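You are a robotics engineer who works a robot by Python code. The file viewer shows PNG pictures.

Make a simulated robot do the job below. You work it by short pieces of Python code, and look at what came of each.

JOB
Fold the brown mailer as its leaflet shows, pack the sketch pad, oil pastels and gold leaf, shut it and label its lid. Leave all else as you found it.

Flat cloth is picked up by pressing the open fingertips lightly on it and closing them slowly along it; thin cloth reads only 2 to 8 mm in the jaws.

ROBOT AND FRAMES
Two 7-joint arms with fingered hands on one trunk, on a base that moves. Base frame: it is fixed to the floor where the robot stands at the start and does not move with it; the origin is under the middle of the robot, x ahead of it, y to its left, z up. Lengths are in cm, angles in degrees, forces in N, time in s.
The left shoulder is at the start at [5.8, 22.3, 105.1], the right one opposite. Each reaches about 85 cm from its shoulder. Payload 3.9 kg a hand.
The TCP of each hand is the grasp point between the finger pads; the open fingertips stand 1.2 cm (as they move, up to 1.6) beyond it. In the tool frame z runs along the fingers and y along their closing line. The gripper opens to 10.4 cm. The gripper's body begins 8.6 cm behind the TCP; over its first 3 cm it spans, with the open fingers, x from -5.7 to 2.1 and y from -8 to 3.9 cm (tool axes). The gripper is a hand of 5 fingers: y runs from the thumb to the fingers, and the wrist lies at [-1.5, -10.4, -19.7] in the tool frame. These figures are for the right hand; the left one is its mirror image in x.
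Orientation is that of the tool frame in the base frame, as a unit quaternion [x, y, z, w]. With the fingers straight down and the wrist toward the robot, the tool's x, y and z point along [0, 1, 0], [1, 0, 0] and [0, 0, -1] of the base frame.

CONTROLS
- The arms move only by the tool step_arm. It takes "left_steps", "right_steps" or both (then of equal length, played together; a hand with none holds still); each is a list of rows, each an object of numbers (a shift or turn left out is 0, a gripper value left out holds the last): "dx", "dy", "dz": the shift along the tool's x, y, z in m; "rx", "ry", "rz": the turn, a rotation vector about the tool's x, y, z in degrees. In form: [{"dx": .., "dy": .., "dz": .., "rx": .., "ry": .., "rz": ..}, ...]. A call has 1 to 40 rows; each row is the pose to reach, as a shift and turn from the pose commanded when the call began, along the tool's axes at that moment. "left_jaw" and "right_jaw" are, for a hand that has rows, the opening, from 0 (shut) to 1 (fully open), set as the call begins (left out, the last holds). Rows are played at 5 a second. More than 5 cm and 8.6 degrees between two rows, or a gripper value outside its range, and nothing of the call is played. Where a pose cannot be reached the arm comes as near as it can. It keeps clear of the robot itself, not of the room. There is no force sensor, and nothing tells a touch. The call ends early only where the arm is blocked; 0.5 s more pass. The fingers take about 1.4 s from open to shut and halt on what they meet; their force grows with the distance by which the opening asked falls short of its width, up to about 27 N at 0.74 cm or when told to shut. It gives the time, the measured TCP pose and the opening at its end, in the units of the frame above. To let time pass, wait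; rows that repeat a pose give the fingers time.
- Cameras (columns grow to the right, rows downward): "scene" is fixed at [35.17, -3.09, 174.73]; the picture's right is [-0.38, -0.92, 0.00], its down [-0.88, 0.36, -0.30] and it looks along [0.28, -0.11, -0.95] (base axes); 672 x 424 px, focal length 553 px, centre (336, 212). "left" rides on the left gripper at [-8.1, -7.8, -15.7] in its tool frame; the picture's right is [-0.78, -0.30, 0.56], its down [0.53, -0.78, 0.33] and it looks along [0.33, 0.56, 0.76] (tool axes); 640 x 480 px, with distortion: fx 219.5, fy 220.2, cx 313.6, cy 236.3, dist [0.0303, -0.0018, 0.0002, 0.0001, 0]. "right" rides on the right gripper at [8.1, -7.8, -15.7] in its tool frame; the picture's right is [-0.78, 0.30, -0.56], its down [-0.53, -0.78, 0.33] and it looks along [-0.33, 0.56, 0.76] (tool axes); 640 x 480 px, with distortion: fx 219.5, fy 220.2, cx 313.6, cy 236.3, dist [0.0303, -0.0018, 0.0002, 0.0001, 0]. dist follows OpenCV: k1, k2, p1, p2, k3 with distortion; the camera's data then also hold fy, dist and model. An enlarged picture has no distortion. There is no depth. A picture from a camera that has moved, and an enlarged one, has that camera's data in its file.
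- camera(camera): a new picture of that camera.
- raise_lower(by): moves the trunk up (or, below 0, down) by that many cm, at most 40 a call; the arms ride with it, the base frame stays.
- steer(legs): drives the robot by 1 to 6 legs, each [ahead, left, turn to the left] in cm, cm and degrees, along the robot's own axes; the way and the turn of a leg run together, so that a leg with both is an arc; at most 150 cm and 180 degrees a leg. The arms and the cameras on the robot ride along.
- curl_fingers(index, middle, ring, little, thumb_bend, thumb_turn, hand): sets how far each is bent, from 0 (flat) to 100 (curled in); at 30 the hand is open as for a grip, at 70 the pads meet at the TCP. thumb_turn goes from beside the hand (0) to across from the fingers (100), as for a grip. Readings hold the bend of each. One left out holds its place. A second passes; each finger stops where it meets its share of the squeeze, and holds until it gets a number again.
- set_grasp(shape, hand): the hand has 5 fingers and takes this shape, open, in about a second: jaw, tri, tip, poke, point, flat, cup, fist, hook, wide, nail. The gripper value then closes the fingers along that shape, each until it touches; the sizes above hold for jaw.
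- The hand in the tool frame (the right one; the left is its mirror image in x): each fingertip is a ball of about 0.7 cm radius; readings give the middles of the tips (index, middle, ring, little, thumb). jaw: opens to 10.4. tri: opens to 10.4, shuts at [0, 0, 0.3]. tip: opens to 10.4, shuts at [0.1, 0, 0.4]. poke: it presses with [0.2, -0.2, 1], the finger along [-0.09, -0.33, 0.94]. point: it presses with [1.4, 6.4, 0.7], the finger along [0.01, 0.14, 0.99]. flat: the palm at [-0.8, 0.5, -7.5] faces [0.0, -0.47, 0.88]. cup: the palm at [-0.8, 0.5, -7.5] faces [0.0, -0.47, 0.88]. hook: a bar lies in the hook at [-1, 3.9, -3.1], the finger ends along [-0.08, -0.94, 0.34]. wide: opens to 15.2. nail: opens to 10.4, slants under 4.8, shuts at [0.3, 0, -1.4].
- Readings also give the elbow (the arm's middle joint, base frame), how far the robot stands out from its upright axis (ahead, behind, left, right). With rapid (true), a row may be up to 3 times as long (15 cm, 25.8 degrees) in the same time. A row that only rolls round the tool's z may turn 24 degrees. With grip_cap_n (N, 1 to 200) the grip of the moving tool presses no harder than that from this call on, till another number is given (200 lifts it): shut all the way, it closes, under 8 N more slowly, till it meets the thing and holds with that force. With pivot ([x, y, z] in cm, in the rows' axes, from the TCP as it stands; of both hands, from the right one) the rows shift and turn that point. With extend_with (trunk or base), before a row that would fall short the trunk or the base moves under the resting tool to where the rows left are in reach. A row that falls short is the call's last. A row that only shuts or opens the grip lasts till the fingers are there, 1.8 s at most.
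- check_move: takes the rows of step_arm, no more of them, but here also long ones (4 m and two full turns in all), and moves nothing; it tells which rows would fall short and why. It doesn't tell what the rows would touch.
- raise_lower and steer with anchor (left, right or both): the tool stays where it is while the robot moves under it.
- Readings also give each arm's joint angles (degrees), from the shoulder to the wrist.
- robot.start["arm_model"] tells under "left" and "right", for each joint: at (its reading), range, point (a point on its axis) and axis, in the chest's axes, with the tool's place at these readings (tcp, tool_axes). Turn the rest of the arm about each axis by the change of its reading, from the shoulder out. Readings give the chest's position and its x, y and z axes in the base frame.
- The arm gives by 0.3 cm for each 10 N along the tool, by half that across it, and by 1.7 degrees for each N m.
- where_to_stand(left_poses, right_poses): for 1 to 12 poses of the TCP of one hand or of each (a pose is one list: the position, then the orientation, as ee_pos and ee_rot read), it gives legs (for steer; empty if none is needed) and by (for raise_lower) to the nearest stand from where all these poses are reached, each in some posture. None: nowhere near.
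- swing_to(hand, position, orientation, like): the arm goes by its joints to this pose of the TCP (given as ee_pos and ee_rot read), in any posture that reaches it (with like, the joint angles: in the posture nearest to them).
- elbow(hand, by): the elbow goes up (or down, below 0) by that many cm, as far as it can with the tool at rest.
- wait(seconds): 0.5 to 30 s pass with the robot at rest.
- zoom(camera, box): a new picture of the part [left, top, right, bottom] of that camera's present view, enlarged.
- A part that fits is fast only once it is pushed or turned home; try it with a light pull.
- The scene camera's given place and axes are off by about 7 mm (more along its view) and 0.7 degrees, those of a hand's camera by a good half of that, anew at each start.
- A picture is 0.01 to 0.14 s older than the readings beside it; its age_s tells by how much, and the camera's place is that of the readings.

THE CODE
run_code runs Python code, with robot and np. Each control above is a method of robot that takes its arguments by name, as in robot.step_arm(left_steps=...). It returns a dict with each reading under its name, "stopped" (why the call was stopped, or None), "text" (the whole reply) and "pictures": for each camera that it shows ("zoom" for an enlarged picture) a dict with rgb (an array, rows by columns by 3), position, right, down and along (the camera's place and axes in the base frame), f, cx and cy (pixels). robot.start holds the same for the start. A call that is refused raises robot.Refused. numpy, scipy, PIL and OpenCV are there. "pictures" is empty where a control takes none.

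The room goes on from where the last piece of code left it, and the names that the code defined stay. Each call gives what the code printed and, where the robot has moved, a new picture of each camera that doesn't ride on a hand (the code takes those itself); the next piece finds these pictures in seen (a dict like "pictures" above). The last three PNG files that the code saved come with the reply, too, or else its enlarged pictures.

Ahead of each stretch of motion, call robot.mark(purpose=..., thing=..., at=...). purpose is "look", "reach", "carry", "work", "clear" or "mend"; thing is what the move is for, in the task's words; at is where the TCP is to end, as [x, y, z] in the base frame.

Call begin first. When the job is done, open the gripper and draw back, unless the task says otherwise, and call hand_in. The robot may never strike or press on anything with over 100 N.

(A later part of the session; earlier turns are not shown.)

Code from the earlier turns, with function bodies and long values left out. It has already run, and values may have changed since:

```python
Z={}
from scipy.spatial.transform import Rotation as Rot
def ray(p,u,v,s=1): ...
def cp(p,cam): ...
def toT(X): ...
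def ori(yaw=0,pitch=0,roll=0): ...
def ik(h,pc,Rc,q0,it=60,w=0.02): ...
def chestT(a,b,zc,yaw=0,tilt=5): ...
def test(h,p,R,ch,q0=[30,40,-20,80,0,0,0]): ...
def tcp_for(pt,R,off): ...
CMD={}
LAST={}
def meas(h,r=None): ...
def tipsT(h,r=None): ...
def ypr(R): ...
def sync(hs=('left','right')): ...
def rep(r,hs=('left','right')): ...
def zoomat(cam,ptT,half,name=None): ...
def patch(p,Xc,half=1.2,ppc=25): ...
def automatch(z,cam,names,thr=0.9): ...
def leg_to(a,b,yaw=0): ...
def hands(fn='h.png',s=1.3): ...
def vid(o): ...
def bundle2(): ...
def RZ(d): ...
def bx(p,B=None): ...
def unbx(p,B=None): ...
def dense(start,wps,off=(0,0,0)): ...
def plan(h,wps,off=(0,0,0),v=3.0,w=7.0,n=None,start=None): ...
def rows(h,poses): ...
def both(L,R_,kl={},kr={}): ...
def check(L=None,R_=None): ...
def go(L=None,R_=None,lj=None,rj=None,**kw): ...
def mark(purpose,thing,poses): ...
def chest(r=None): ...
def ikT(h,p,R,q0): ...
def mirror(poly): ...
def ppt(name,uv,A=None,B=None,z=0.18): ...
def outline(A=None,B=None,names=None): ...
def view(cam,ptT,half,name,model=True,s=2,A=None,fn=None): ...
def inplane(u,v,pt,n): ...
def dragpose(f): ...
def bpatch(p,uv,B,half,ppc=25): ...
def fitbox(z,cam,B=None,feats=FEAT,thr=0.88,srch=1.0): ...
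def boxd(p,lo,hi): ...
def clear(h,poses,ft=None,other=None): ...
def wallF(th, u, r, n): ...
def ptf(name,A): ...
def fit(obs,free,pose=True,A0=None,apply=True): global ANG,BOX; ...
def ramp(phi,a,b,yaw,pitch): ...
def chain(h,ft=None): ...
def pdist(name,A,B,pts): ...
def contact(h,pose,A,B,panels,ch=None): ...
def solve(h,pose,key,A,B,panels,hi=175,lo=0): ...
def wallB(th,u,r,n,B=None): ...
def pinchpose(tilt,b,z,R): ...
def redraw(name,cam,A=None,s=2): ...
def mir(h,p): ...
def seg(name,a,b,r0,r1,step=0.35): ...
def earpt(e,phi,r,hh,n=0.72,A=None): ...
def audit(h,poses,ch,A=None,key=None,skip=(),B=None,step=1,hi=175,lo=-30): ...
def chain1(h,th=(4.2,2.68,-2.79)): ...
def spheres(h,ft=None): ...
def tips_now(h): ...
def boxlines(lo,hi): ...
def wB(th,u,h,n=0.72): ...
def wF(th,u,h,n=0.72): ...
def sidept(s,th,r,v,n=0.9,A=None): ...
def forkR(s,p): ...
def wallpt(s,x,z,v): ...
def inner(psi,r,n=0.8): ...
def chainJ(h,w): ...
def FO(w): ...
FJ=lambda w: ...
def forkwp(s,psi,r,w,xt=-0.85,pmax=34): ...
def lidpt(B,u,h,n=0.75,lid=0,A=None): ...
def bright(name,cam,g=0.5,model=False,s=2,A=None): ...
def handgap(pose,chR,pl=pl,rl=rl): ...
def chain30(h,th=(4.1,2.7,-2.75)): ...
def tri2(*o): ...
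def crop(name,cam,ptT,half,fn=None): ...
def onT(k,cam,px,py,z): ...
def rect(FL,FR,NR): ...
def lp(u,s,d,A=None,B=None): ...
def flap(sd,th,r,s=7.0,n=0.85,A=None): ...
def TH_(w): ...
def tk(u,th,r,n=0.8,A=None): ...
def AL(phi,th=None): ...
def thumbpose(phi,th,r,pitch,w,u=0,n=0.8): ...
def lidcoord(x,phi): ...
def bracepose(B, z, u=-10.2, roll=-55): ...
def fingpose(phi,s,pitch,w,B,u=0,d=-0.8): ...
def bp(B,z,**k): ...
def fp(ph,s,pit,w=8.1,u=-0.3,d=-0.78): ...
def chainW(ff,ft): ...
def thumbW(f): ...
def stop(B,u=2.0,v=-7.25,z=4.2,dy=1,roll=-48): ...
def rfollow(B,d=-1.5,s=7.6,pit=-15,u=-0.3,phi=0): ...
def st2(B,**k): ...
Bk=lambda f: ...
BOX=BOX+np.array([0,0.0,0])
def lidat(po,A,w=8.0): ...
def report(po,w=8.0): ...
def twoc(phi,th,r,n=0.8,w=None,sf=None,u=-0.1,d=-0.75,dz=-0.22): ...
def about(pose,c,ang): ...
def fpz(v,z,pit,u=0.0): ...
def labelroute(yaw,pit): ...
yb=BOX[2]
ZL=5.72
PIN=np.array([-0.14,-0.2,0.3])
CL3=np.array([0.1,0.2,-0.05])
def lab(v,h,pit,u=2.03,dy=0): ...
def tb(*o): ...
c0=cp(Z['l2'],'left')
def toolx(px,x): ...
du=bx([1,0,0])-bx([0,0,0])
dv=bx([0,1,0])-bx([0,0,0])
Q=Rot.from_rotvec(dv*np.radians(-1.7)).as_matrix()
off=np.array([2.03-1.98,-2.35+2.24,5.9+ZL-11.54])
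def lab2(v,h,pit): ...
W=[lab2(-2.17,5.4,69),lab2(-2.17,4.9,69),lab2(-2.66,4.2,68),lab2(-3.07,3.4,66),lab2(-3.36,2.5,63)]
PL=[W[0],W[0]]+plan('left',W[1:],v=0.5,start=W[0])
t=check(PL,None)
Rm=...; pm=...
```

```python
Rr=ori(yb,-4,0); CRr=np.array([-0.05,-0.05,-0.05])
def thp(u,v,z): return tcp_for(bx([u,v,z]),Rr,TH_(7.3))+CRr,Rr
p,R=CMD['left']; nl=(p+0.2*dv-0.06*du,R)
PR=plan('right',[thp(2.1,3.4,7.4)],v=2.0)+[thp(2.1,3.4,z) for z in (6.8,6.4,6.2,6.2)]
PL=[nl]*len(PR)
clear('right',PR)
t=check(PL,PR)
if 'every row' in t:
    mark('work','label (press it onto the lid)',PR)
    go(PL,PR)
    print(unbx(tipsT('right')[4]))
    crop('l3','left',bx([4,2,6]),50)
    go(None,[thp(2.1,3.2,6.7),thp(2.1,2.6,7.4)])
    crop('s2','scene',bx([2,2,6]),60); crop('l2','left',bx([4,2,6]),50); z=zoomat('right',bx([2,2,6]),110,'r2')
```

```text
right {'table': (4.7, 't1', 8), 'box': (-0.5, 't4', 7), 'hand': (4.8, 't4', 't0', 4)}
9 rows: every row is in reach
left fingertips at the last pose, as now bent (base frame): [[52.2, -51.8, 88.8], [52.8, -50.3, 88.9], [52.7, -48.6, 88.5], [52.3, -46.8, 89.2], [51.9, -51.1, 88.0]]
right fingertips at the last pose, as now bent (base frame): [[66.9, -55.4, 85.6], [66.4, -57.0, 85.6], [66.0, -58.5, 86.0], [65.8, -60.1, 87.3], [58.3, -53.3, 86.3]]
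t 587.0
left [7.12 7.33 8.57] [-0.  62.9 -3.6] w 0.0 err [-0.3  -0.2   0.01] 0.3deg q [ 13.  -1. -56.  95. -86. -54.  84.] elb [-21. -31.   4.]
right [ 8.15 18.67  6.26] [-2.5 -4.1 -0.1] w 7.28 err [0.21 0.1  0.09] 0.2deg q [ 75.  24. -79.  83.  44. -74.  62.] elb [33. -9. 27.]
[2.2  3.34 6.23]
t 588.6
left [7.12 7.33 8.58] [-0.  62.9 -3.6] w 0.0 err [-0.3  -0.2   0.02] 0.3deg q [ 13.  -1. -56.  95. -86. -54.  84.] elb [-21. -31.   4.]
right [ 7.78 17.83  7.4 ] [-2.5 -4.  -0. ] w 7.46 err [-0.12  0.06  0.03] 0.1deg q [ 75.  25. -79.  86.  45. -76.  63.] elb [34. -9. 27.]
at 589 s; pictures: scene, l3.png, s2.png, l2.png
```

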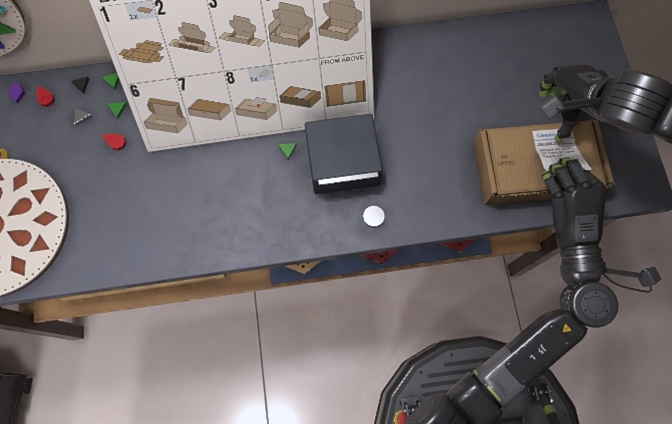

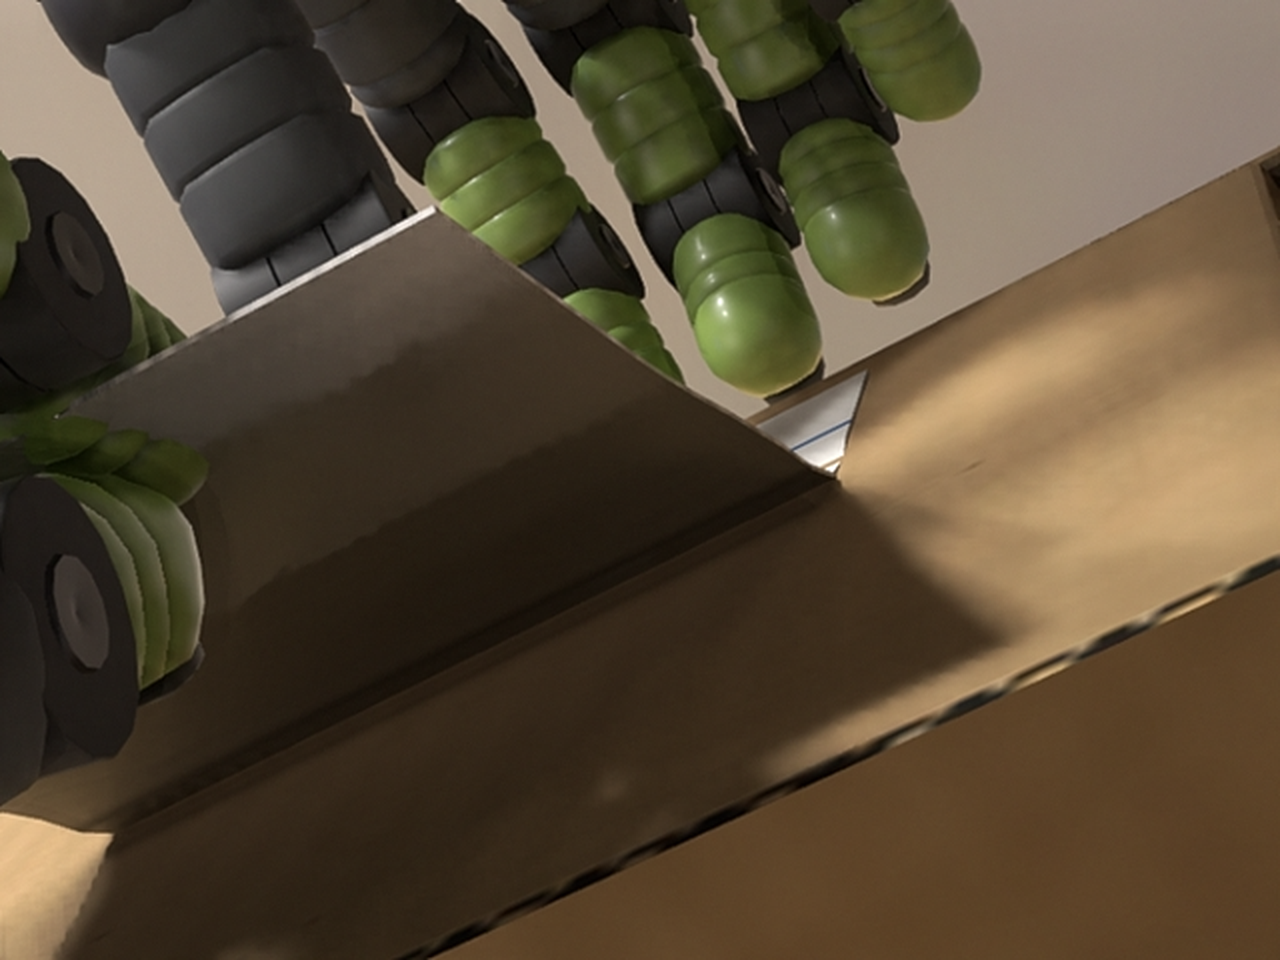

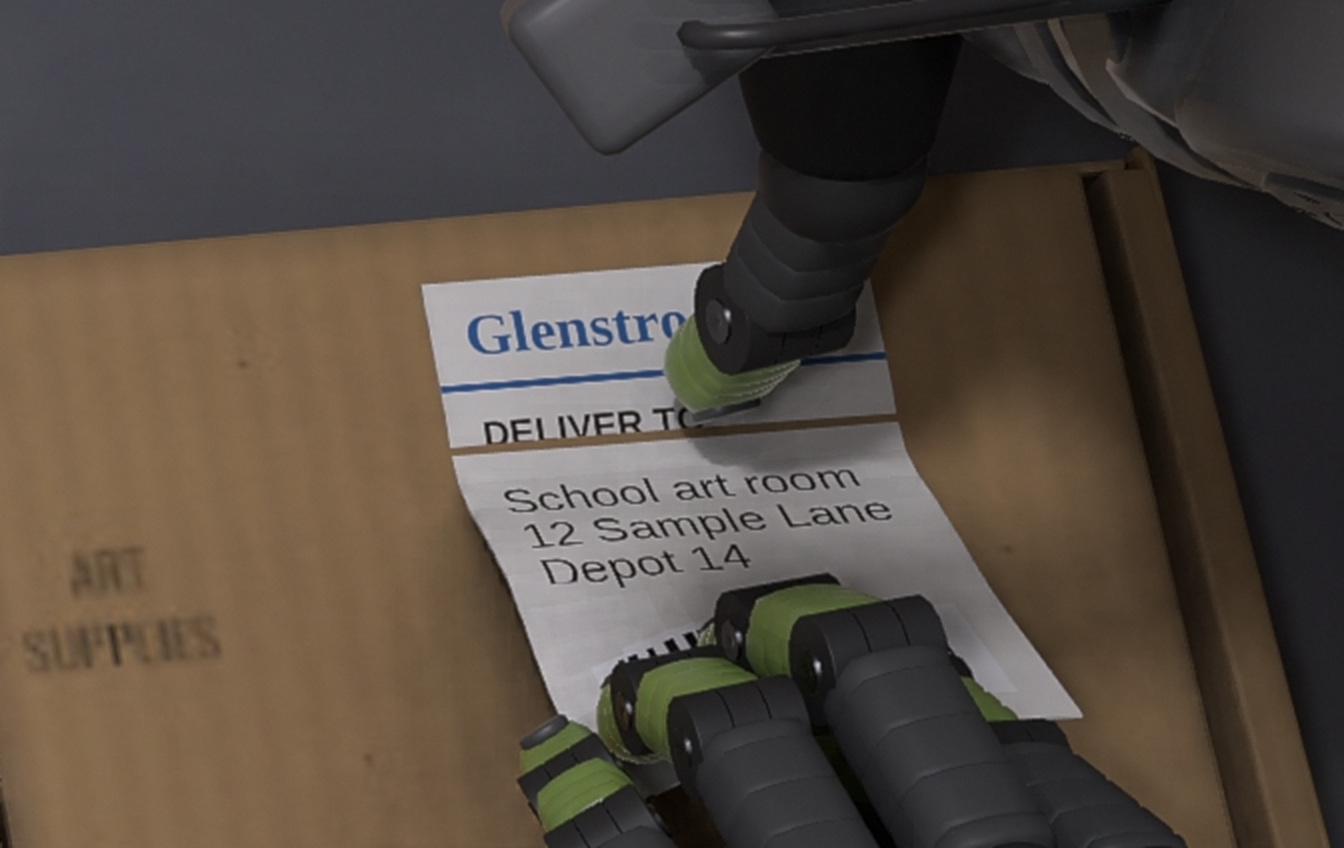

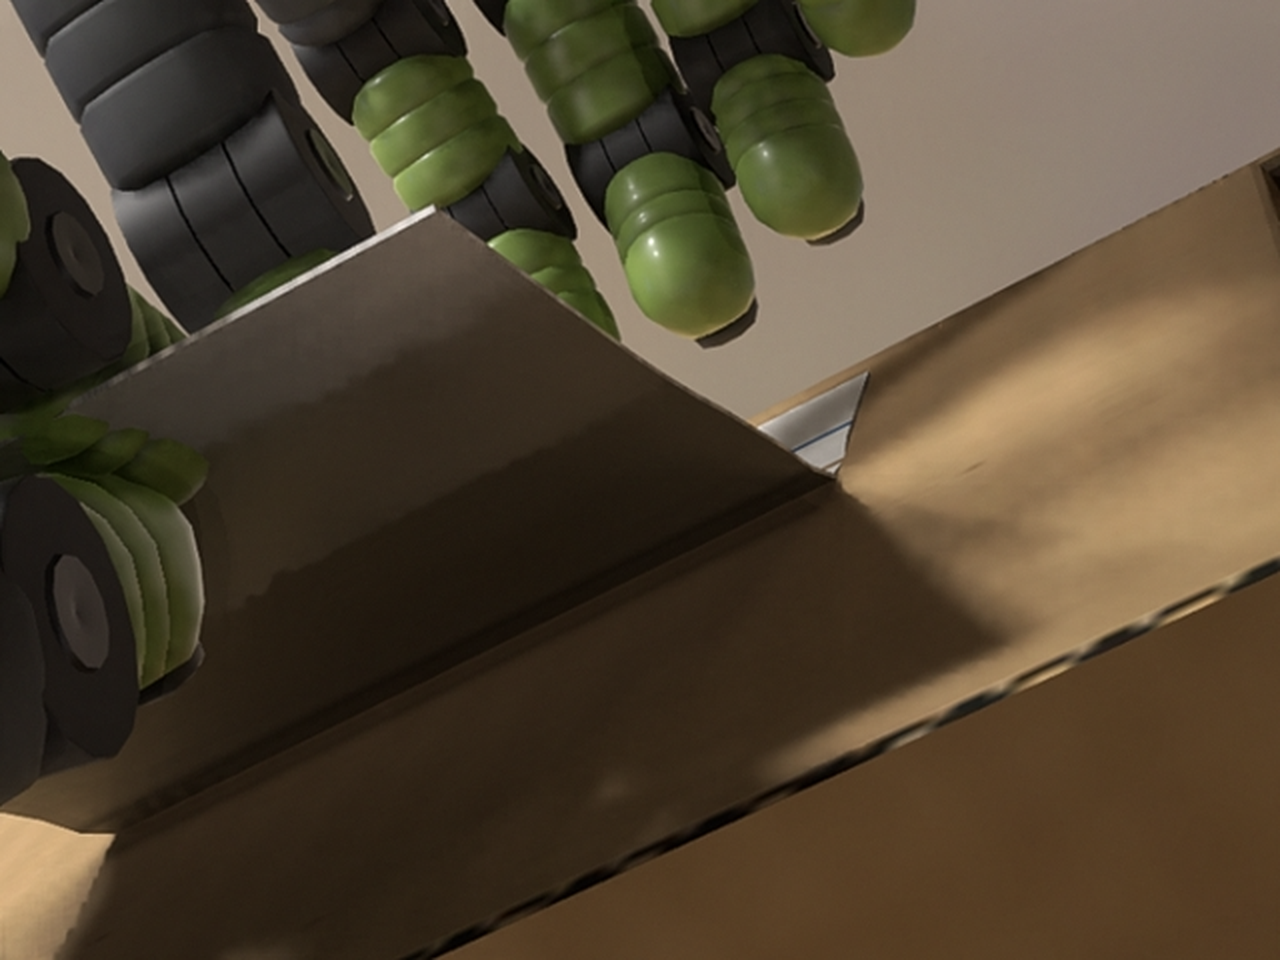

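```python
p,R=CMD['left']
PLa=plan('left',[(p-1.6*dv+[0,0,0.3],R),(p-4.5*dv+[0,0,0.6],R)],v=0.9)
PRa=[thp(2.15,2.8,z) for z in (6.7,6.25,6.05)]
PL=[CMD['left']]*3+PLa; PR=PRa+[PRa[-1]]*len(PLa)
t=check(PL,PR)
if 'every row' in t:
    mark('clear','label (let go of its near end)',PL)
    go(PL,PR,lj=1.3/15.2,grip_cap_n=200)
    print(unbx(tipsT('right')[4]))
    crop('s2','scene',bx([1,-1,6]),70); crop('l2','left',bx([2,-2,6]),100); crop('r2','right',bx([2,-1,6]),130)
```

```text
10 rows: every row is in reach
left fingertips at the last pose, as now bent (base frame): [[47.9, -50.5, 89.4], [48.5, -48.9, 89.5], [48.4, -47.2, 89.1], [48.0, -45.5, 89.8], [47.6, -49.7, 88.6]]
right fingertips at the last pose, as now bent (base frame): [[66.4, -55.2, 85.4], [65.9, -56.8, 85.4], [65.4, -58.4, 85.8], [65.2, -60.0, 87.1], [57.7, -53.2, 86.2]]
t 591.7
left [6.9  2.87 9.15] [-0.  62.9 -3.6] w 1.48 err [-0.31 -0.17 -0.01] 0.3deg q [  7.   0. -59. 102. -89. -56.  82.] elb [-22. -34.   4.]
right [ 7.94 17.9   6.43] [-2.4 -4.4  0.1] w 7.15 err [-0.03 -0.07  0.41] 0.4deg q [ 74.  25. -79.  84.  44. -75.  63.] elb [33. -9. 27.]
[2.04 2.79 6.41]
at 592 s; pictures: scene, s2.png, l2.png, r2.png
```

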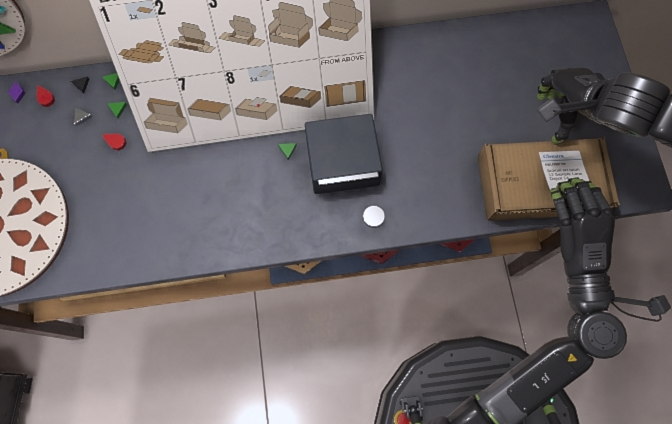

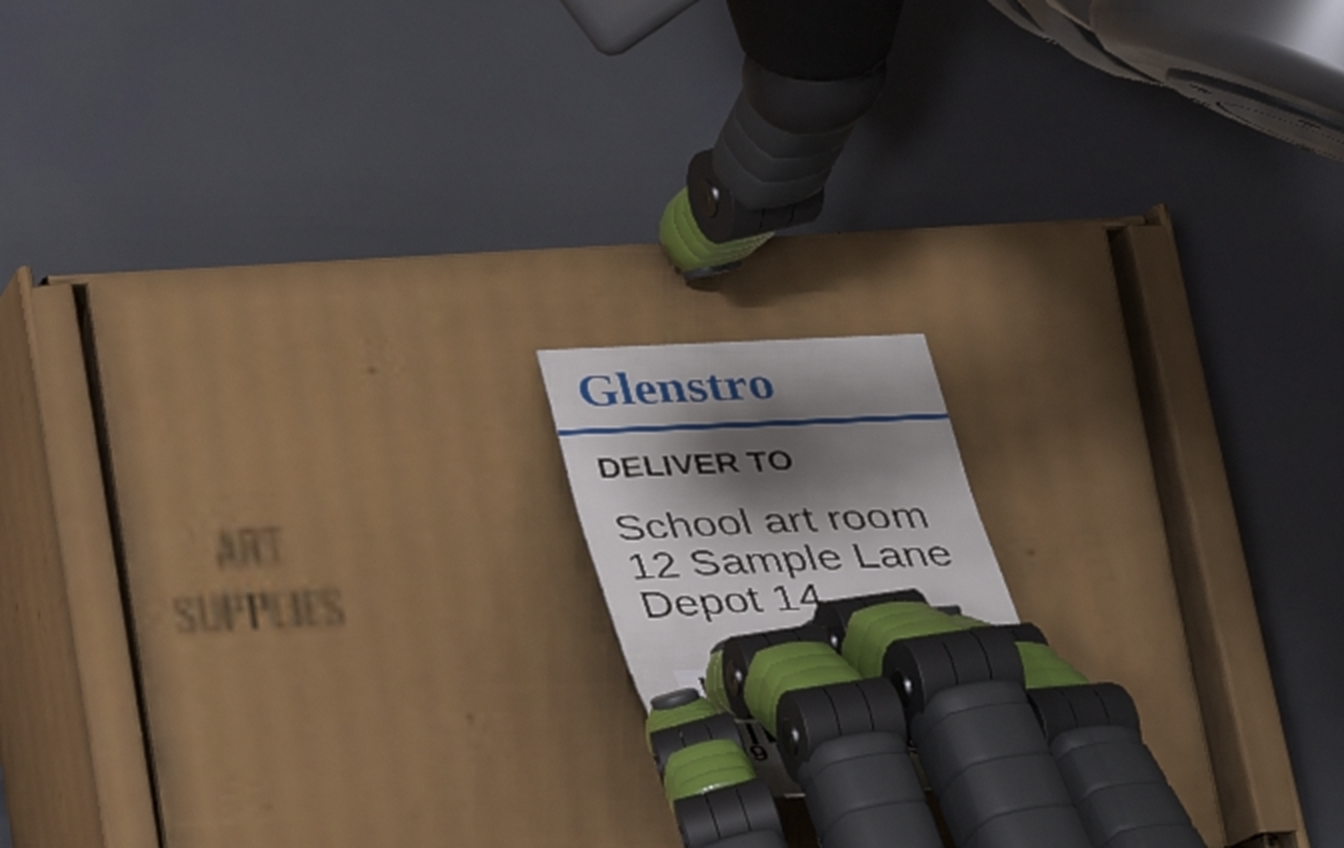

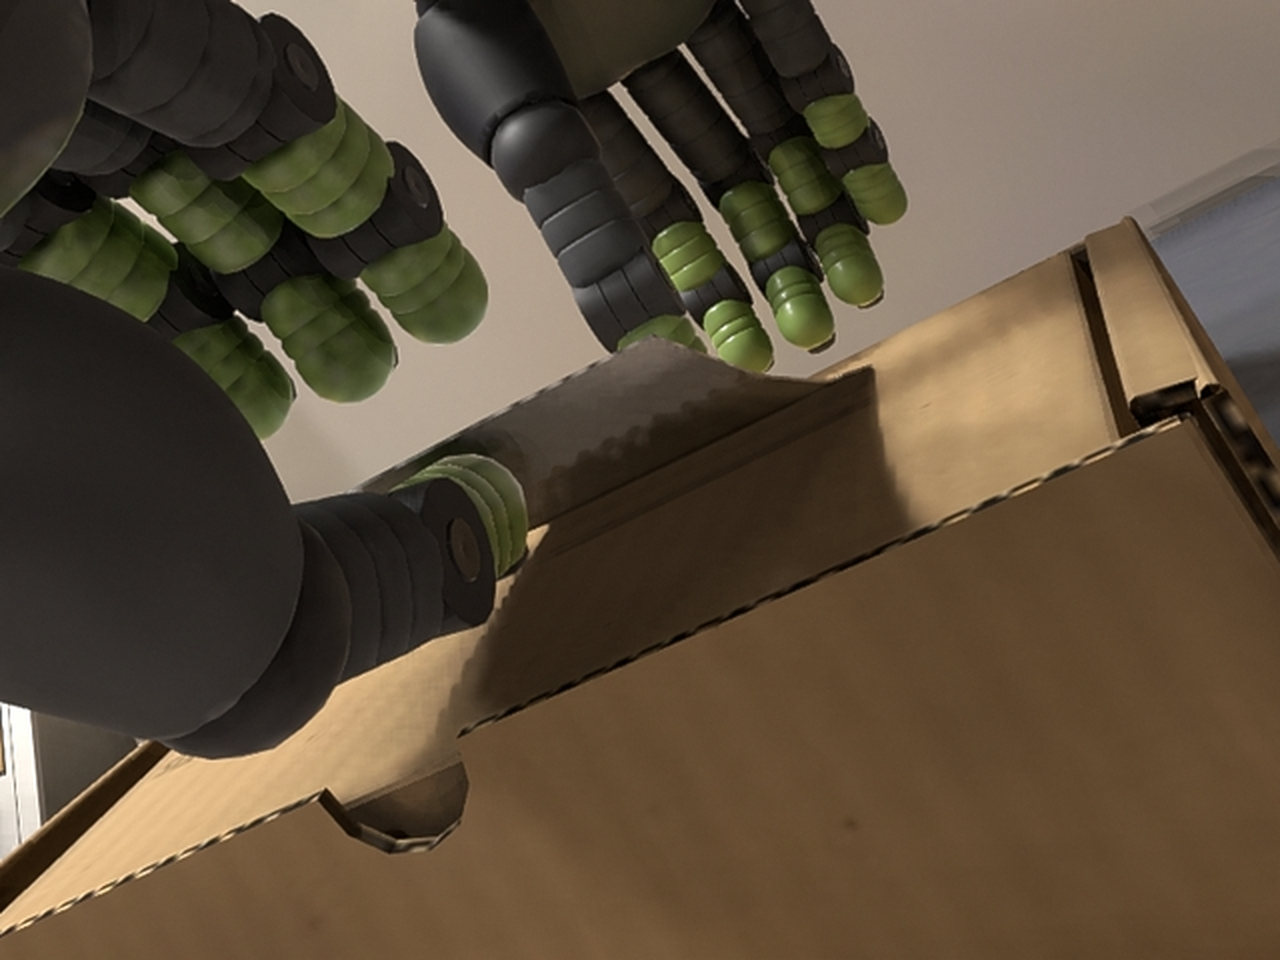

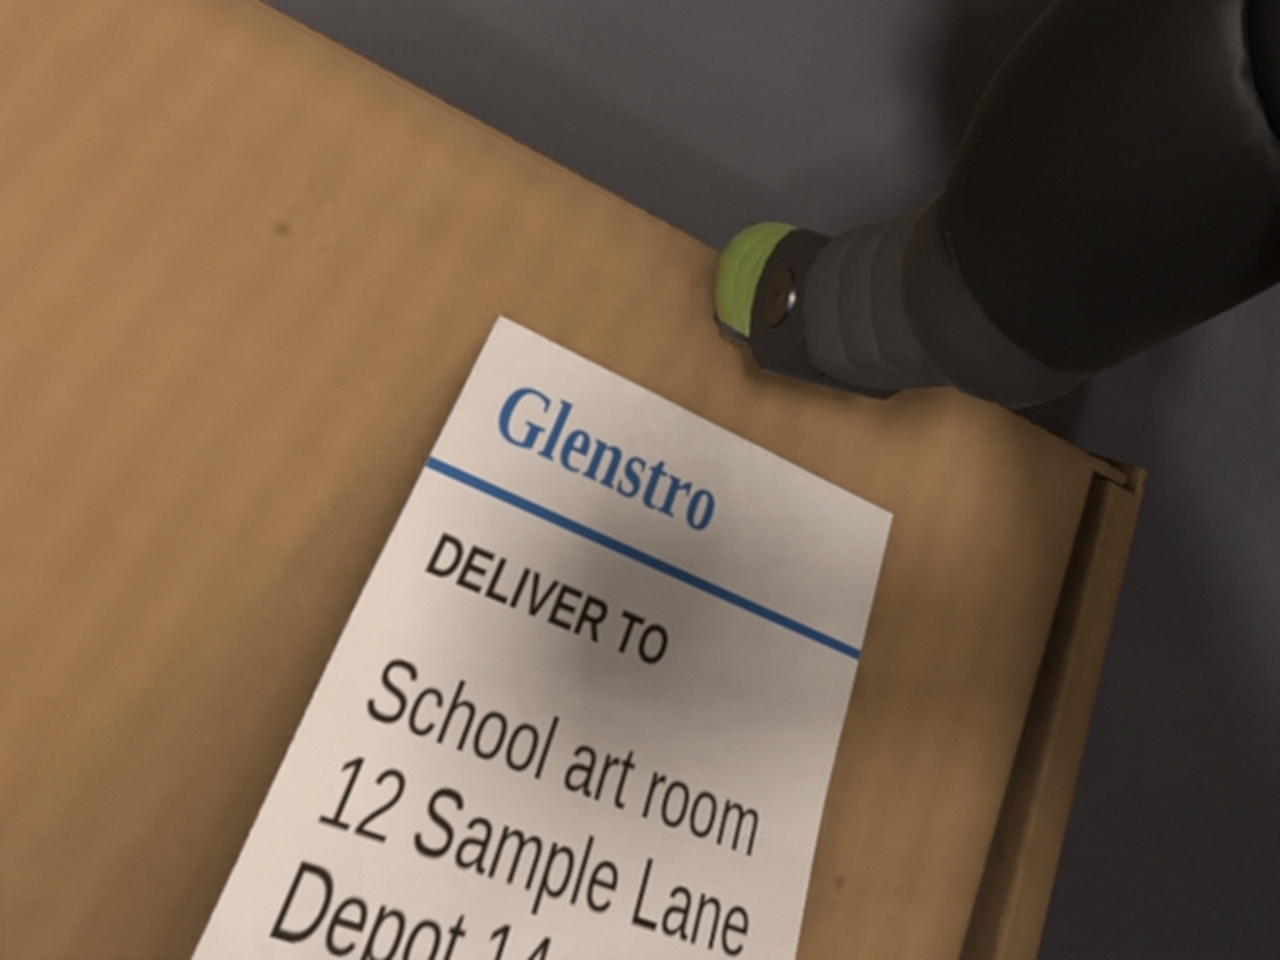

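```python
Bold=BOX.copy()
crop('s3','scene',bx([0,-3,5]),100)
obs=[('s2','scene','B',(-10.07,11.57),49,280),('s2','scene','oL',(-15.93,6.2),26,268),('s2','scene','oR',(15.93,6.2),1158,206),('l2','left','oR',(15.93,6.2),1126,218),('l2','left','oR',(15.93,-6.2),1210,387),('l2','left','F',(-1.08,-11.57),324,792),('l2','left','F',(1.08,-11.57),462,734),('l2','left','F',(10.1,-11.57),1183,418),('r2','right','oR',(15.93,6.2),1140,468)]
fit(obs,[])
print('FL',tb(('s2','scene',537,350),('r2','right',499,316)),'FR',tb(('s2','scene',923,334),('r2','right',893,514),('l2','left',873,368)))
print('blue L',tb(('s2','scene',559,433),('r2','right',428,462)),'blue R',tb(('s2','scene',947,416),('r2','right',860,655)))
pm,Rm=meas('left'); c0=cp(Z['l2'],'left')
print('NR tool',toolx((654,336),-3.66),unbx(pm+Rm@toolx((654,336),-3.66)).round(2))
print('left tips',np.array([unbx(x) for x in tipsT('left')]).round(2),LAST['r']['left_fingertips'][4]); print('right thumb',unbx(tipsT('right')[4]))
crop('l3','left',tipsT('left')[4],45); crop('r3','right',tipsT('left')[4],70)
```

```text
{} [ 5.62  7.65 -4.47] res [0.06 0.13 0.1  0.08 0.05 0.04 0.05 0.12 0.04]
FL (array([-1.47,  4.05,  5.62]), np.float64(0.02)) FR (array([5.54, 3.93, 5.66]), np.float64(0.04))
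blue L (array([-1.49,  2.31,  5.93]), np.float64(0.02)) blue R (array([5.53, 2.2 , 5.94]), np.float64(0.03))
NR tool [-3.66 -0.91 -0.25] [ 5.34 -5.22  8.56]
left tips [[ 2.24 -3.68 10.21]
 [ 0.5  -3.71 10.13]
 [-1.07 -4.08 10.37]
 [-2.67 -5.14 10.93]
 [ 1.71 -5.2   7.54]] [-0.01, -1.68, 0.26]
right thumb [1.6  6.06 6.41]
at 592 s; pictures: s3.png, l3.png, r3.png
```

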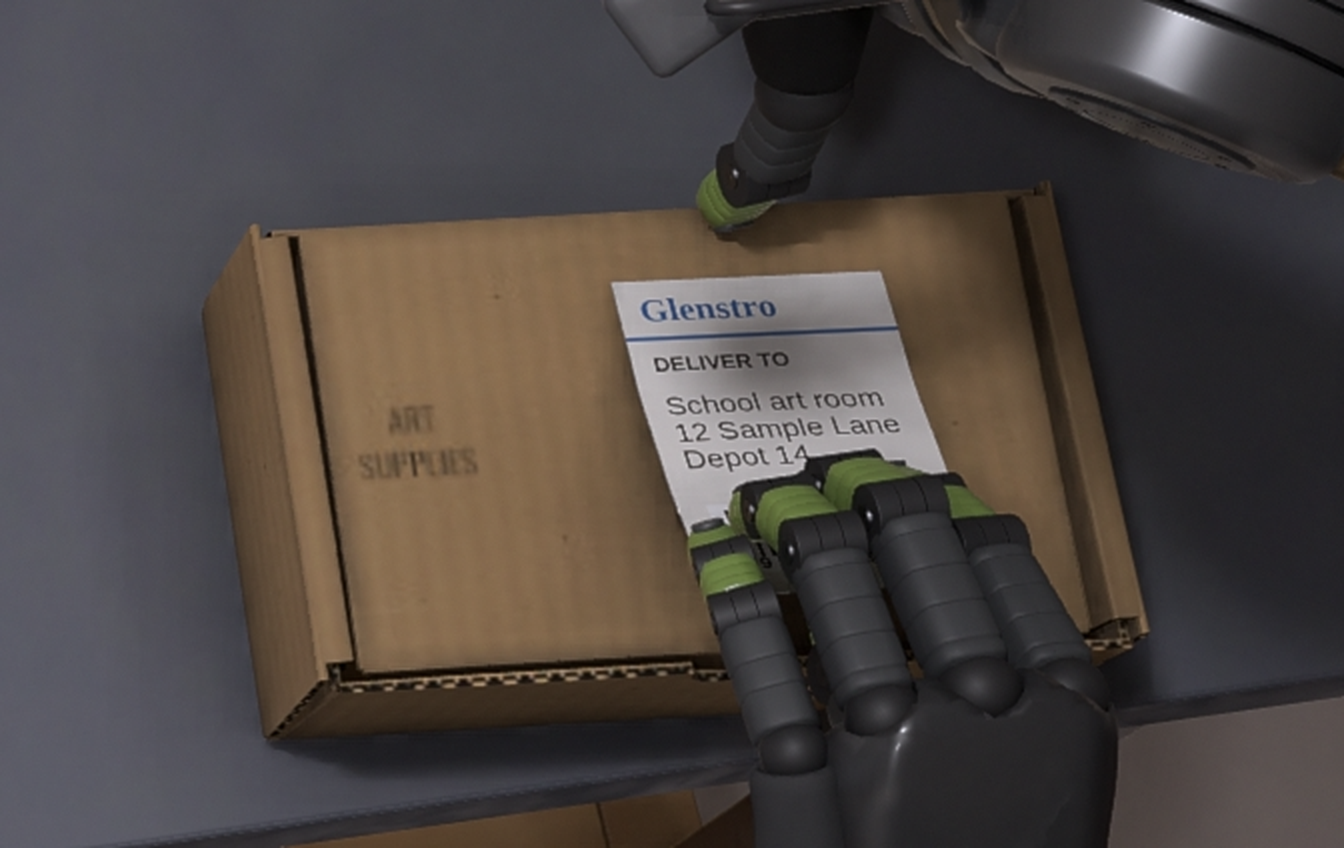

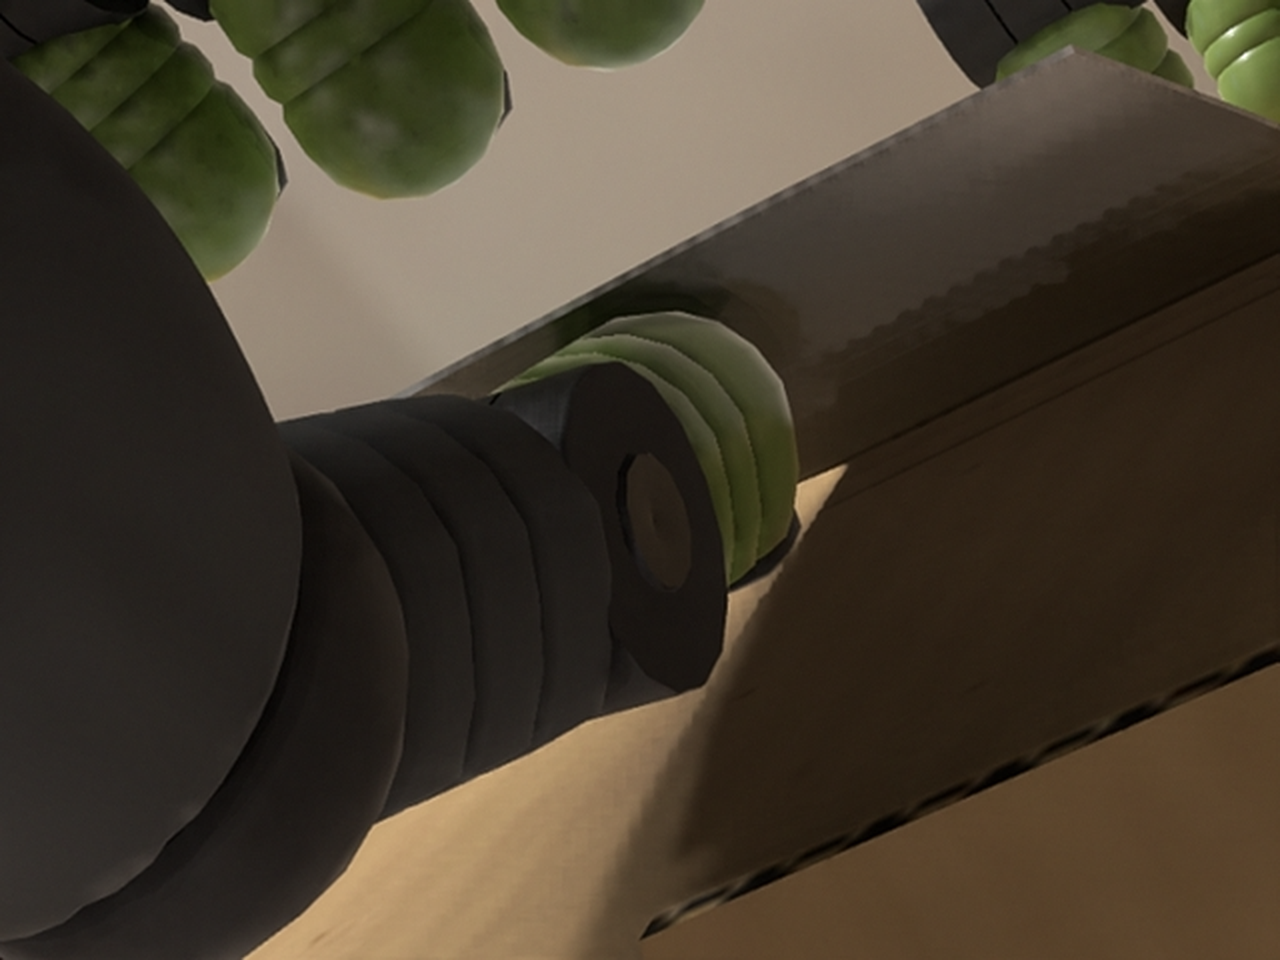

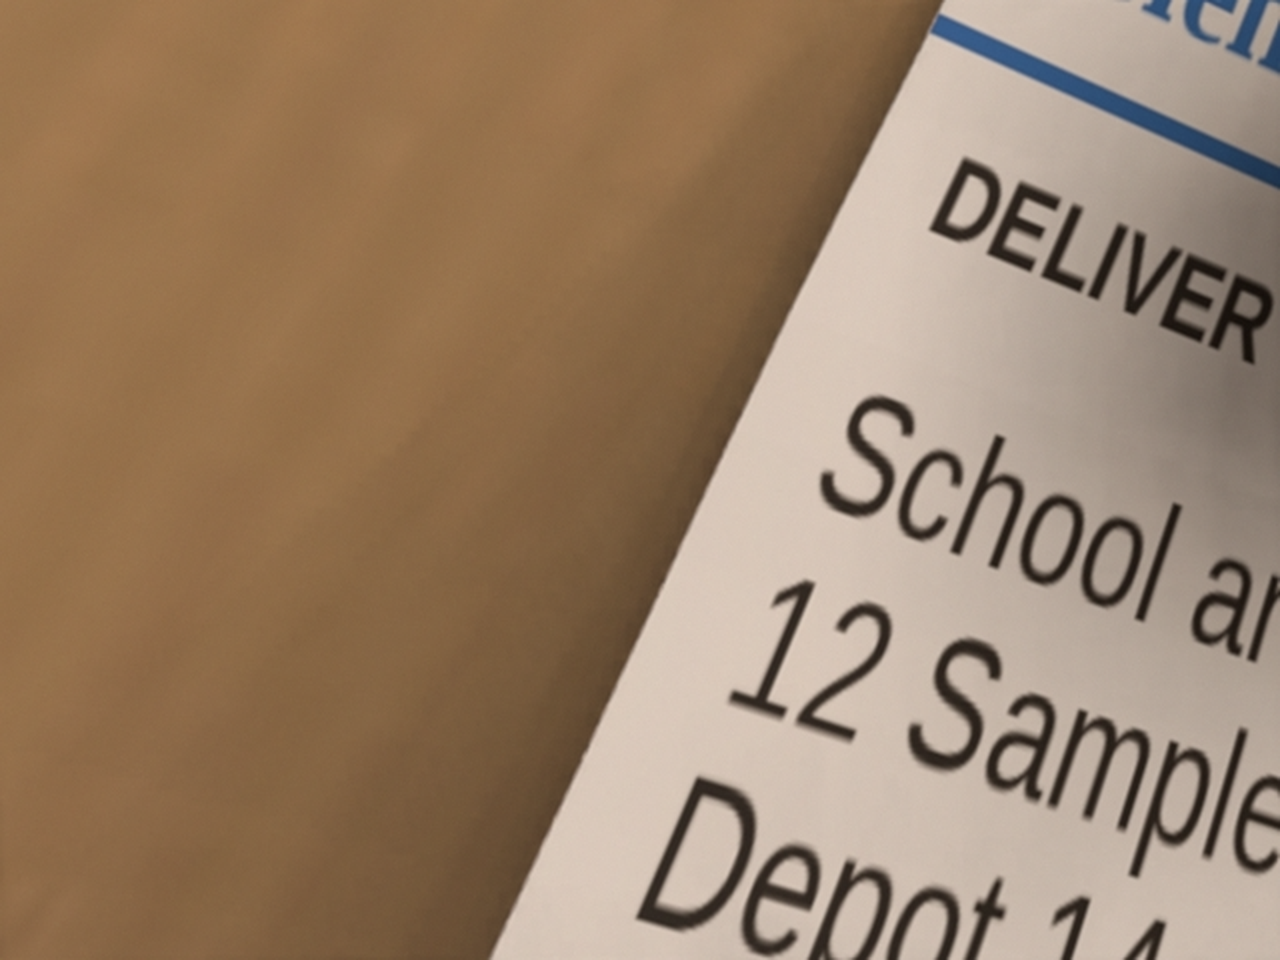

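```python
yb=BOX[2]; du=bx([1,0,0])-bx([0,0,0]); dv=bx([0,1,0])-bx([0,0,0])
p,R=CMD['left']
PL=plan('left',[(p+1.1*dv+0.2*du+[0,0,-0.1],R)],n=5)
Rr=ori(yb,-4,0); pr,R_=CMD['right']
PR=plan('right',[(pr+[0,0,1.5],R_),thp(2.05,3.6,8.0)],n=5)
t=check(PL,PR)
if 'every row' in t:
    mark('mend','label (slide it back to its place)',PL)
    go(PL,PR)
    crop('s2','scene',bx([1,0,6]),70); crop('l2','left',bx([2,-2,6]),100); crop('r2','right',bx([2,1,6]),130)
```

```text
5 rows: every row is in reach
left fingertips at the last pose, as now bent (base frame): [[49.4, -51.2, 90.3], [49.9, -49.6, 90.2], [50.1, -48.0, 90.4], [49.6, -46.1, 91.1], [48.1, -50.3, 87.6]]
right fingertips at the last pose, as now bent (base frame): [[63.8, -55.0, 87.4], [63.3, -56.6, 87.4], [62.8, -58.1, 87.8], [62.5, -59.7, 89.1], [55.4, -52.7, 88.1]]
t 593.8
left [7.25 4.04 9.17] [-0.1 62.9 -3.8] w 1.45 err [-0.25 -0.08  0.11] 0.1deg q [  9.  -1. -59. 100. -88. -56.  82.] elb [-21. -33.   4.]
right [ 8.23 15.58  8.  ] [-4.4 -4.2  0. ] w 7.49 err [-0.01  0.1   0.03] 0.2deg q [ 75.  28. -79.  92.  44. -80.  68.] elb [ 35. -10.  27.]
at 594 s; pictures: scene, s2.png, l2.png, r2.png
```

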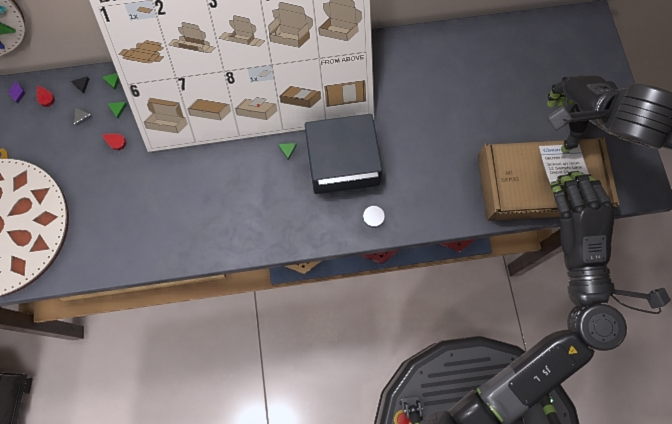

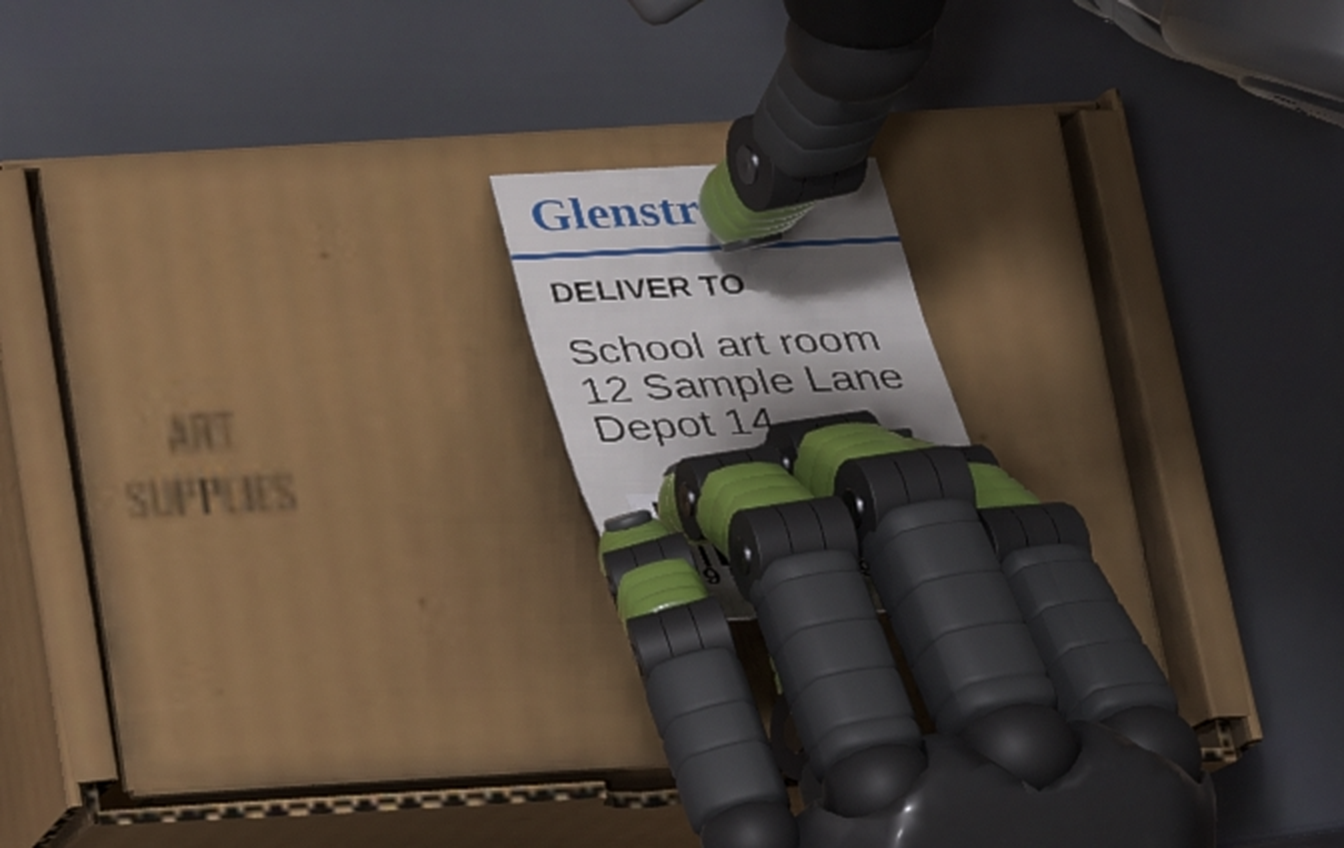

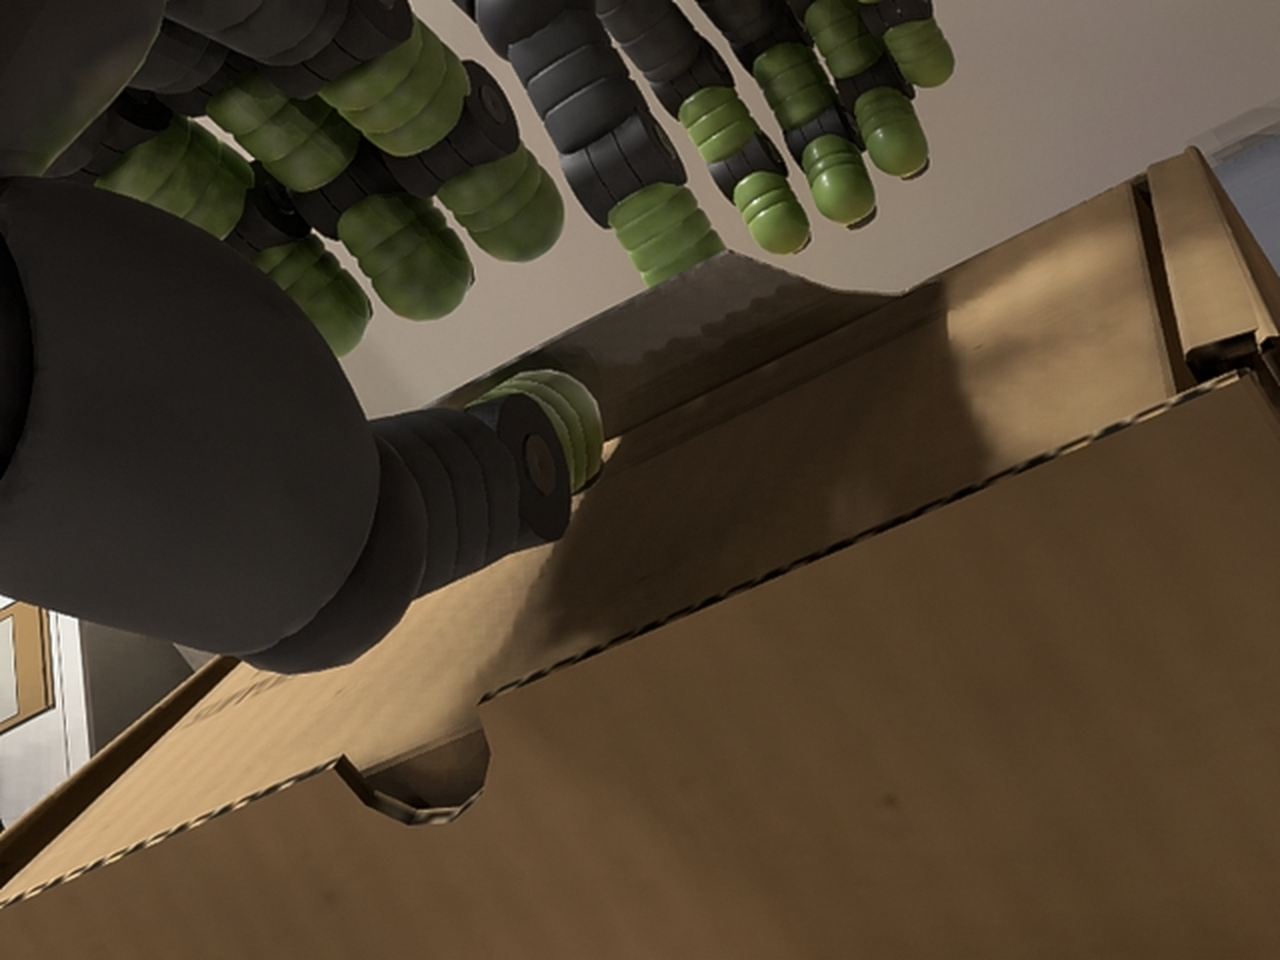

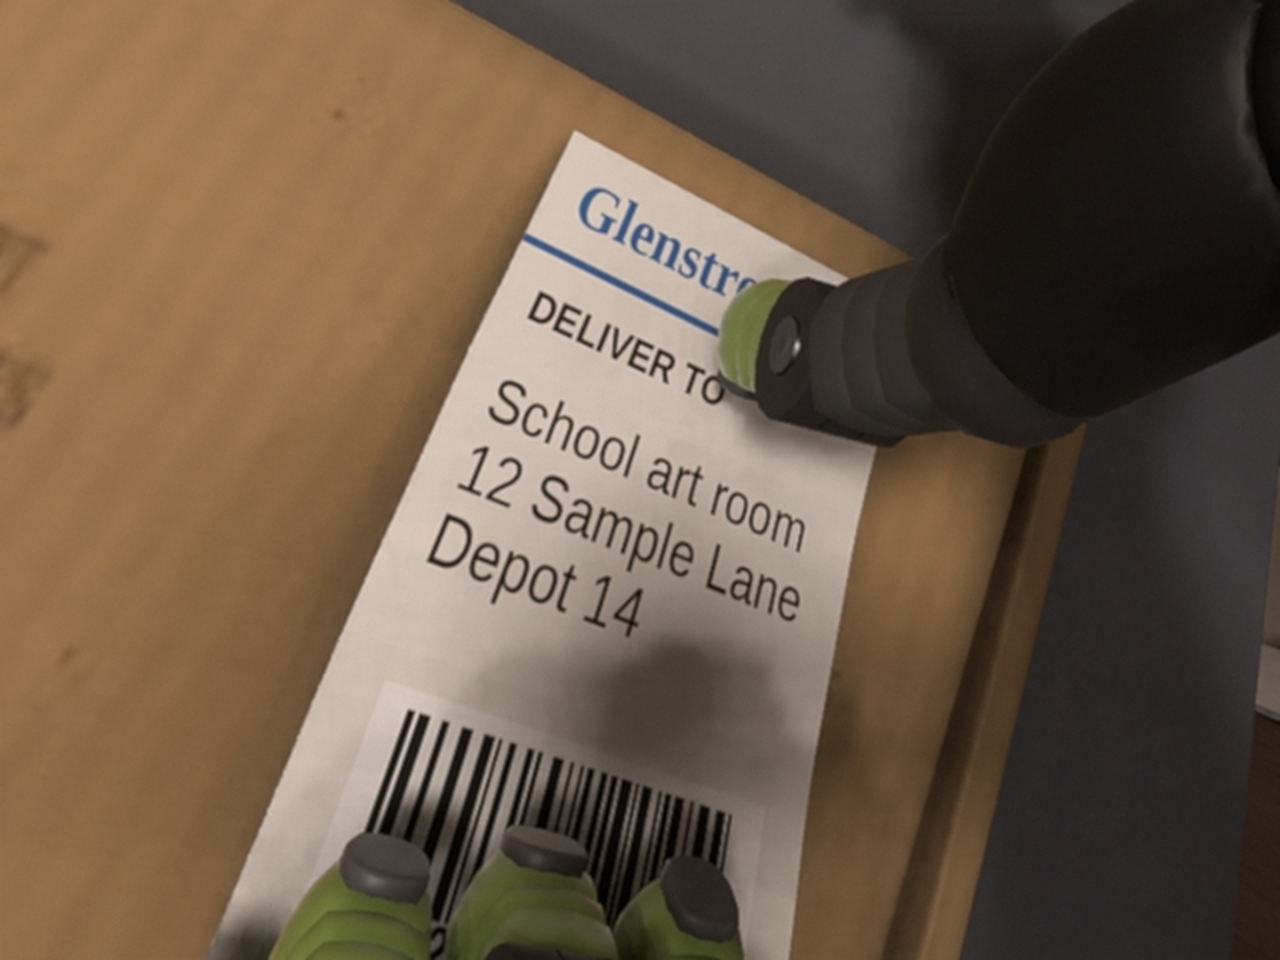

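```python
print('FL',tb(('s2','scene',490,176),('r2','right',574,131)),'FR',tb(('s2','scene',875,158),('l2','left',944,282)))
print('blue L',tb(('s2','scene',511,258),('r2','right',524,237)))
pm,Rm=meas('left'); c0=cp(Z['l2'],'left')
print('NR tool',toolx((729,251),-3.66),unbx(pm+Rm@toolx((729,251),-3.66)).round(2))
print('left thumb',unbx(tipsT('left')[4]).round(2),LAST['r']['left_fingertips'])
print('lid',[unbx(onT('s2','scene',*p,5.7)).round(2) for p in [(38,168),(1058,114),(134,792),(490,143),(880,120)]])
crop('l3','left',tipsT('left')[4],45)
```

```text
FL (array([-1.27,  5.16,  5.69]), np.float64(0.0)) FR (array([5.69, 5.05, 5.63]), np.float64(0.07))
blue L (array([-1.27,  3.44,  5.95]), np.float64(0.0))
NR tool [-3.66 -1.23 -0.66] [ 5.6  -4.56  8.49]
left thumb [ 1.97 -4.01  7.56] [[-0.65, 1.37, 0.39], [1.1, 1.35, 0.41], [2.67, 1.45, -0.02], [4.27, 1.52, -1.21], [-0.01, -1.68, 0.26]]
lid [array([-9.39,  5.84,  5.7 ]), array([9.21, 5.7 , 5.7 ]), array([-9.46, -6.  ,  5.7 ]), array([-1.16,  5.8 ,  5.7 ]), array([5.97, 5.79, 5.7 ])]
at 594 s; pictures: l3.png
```

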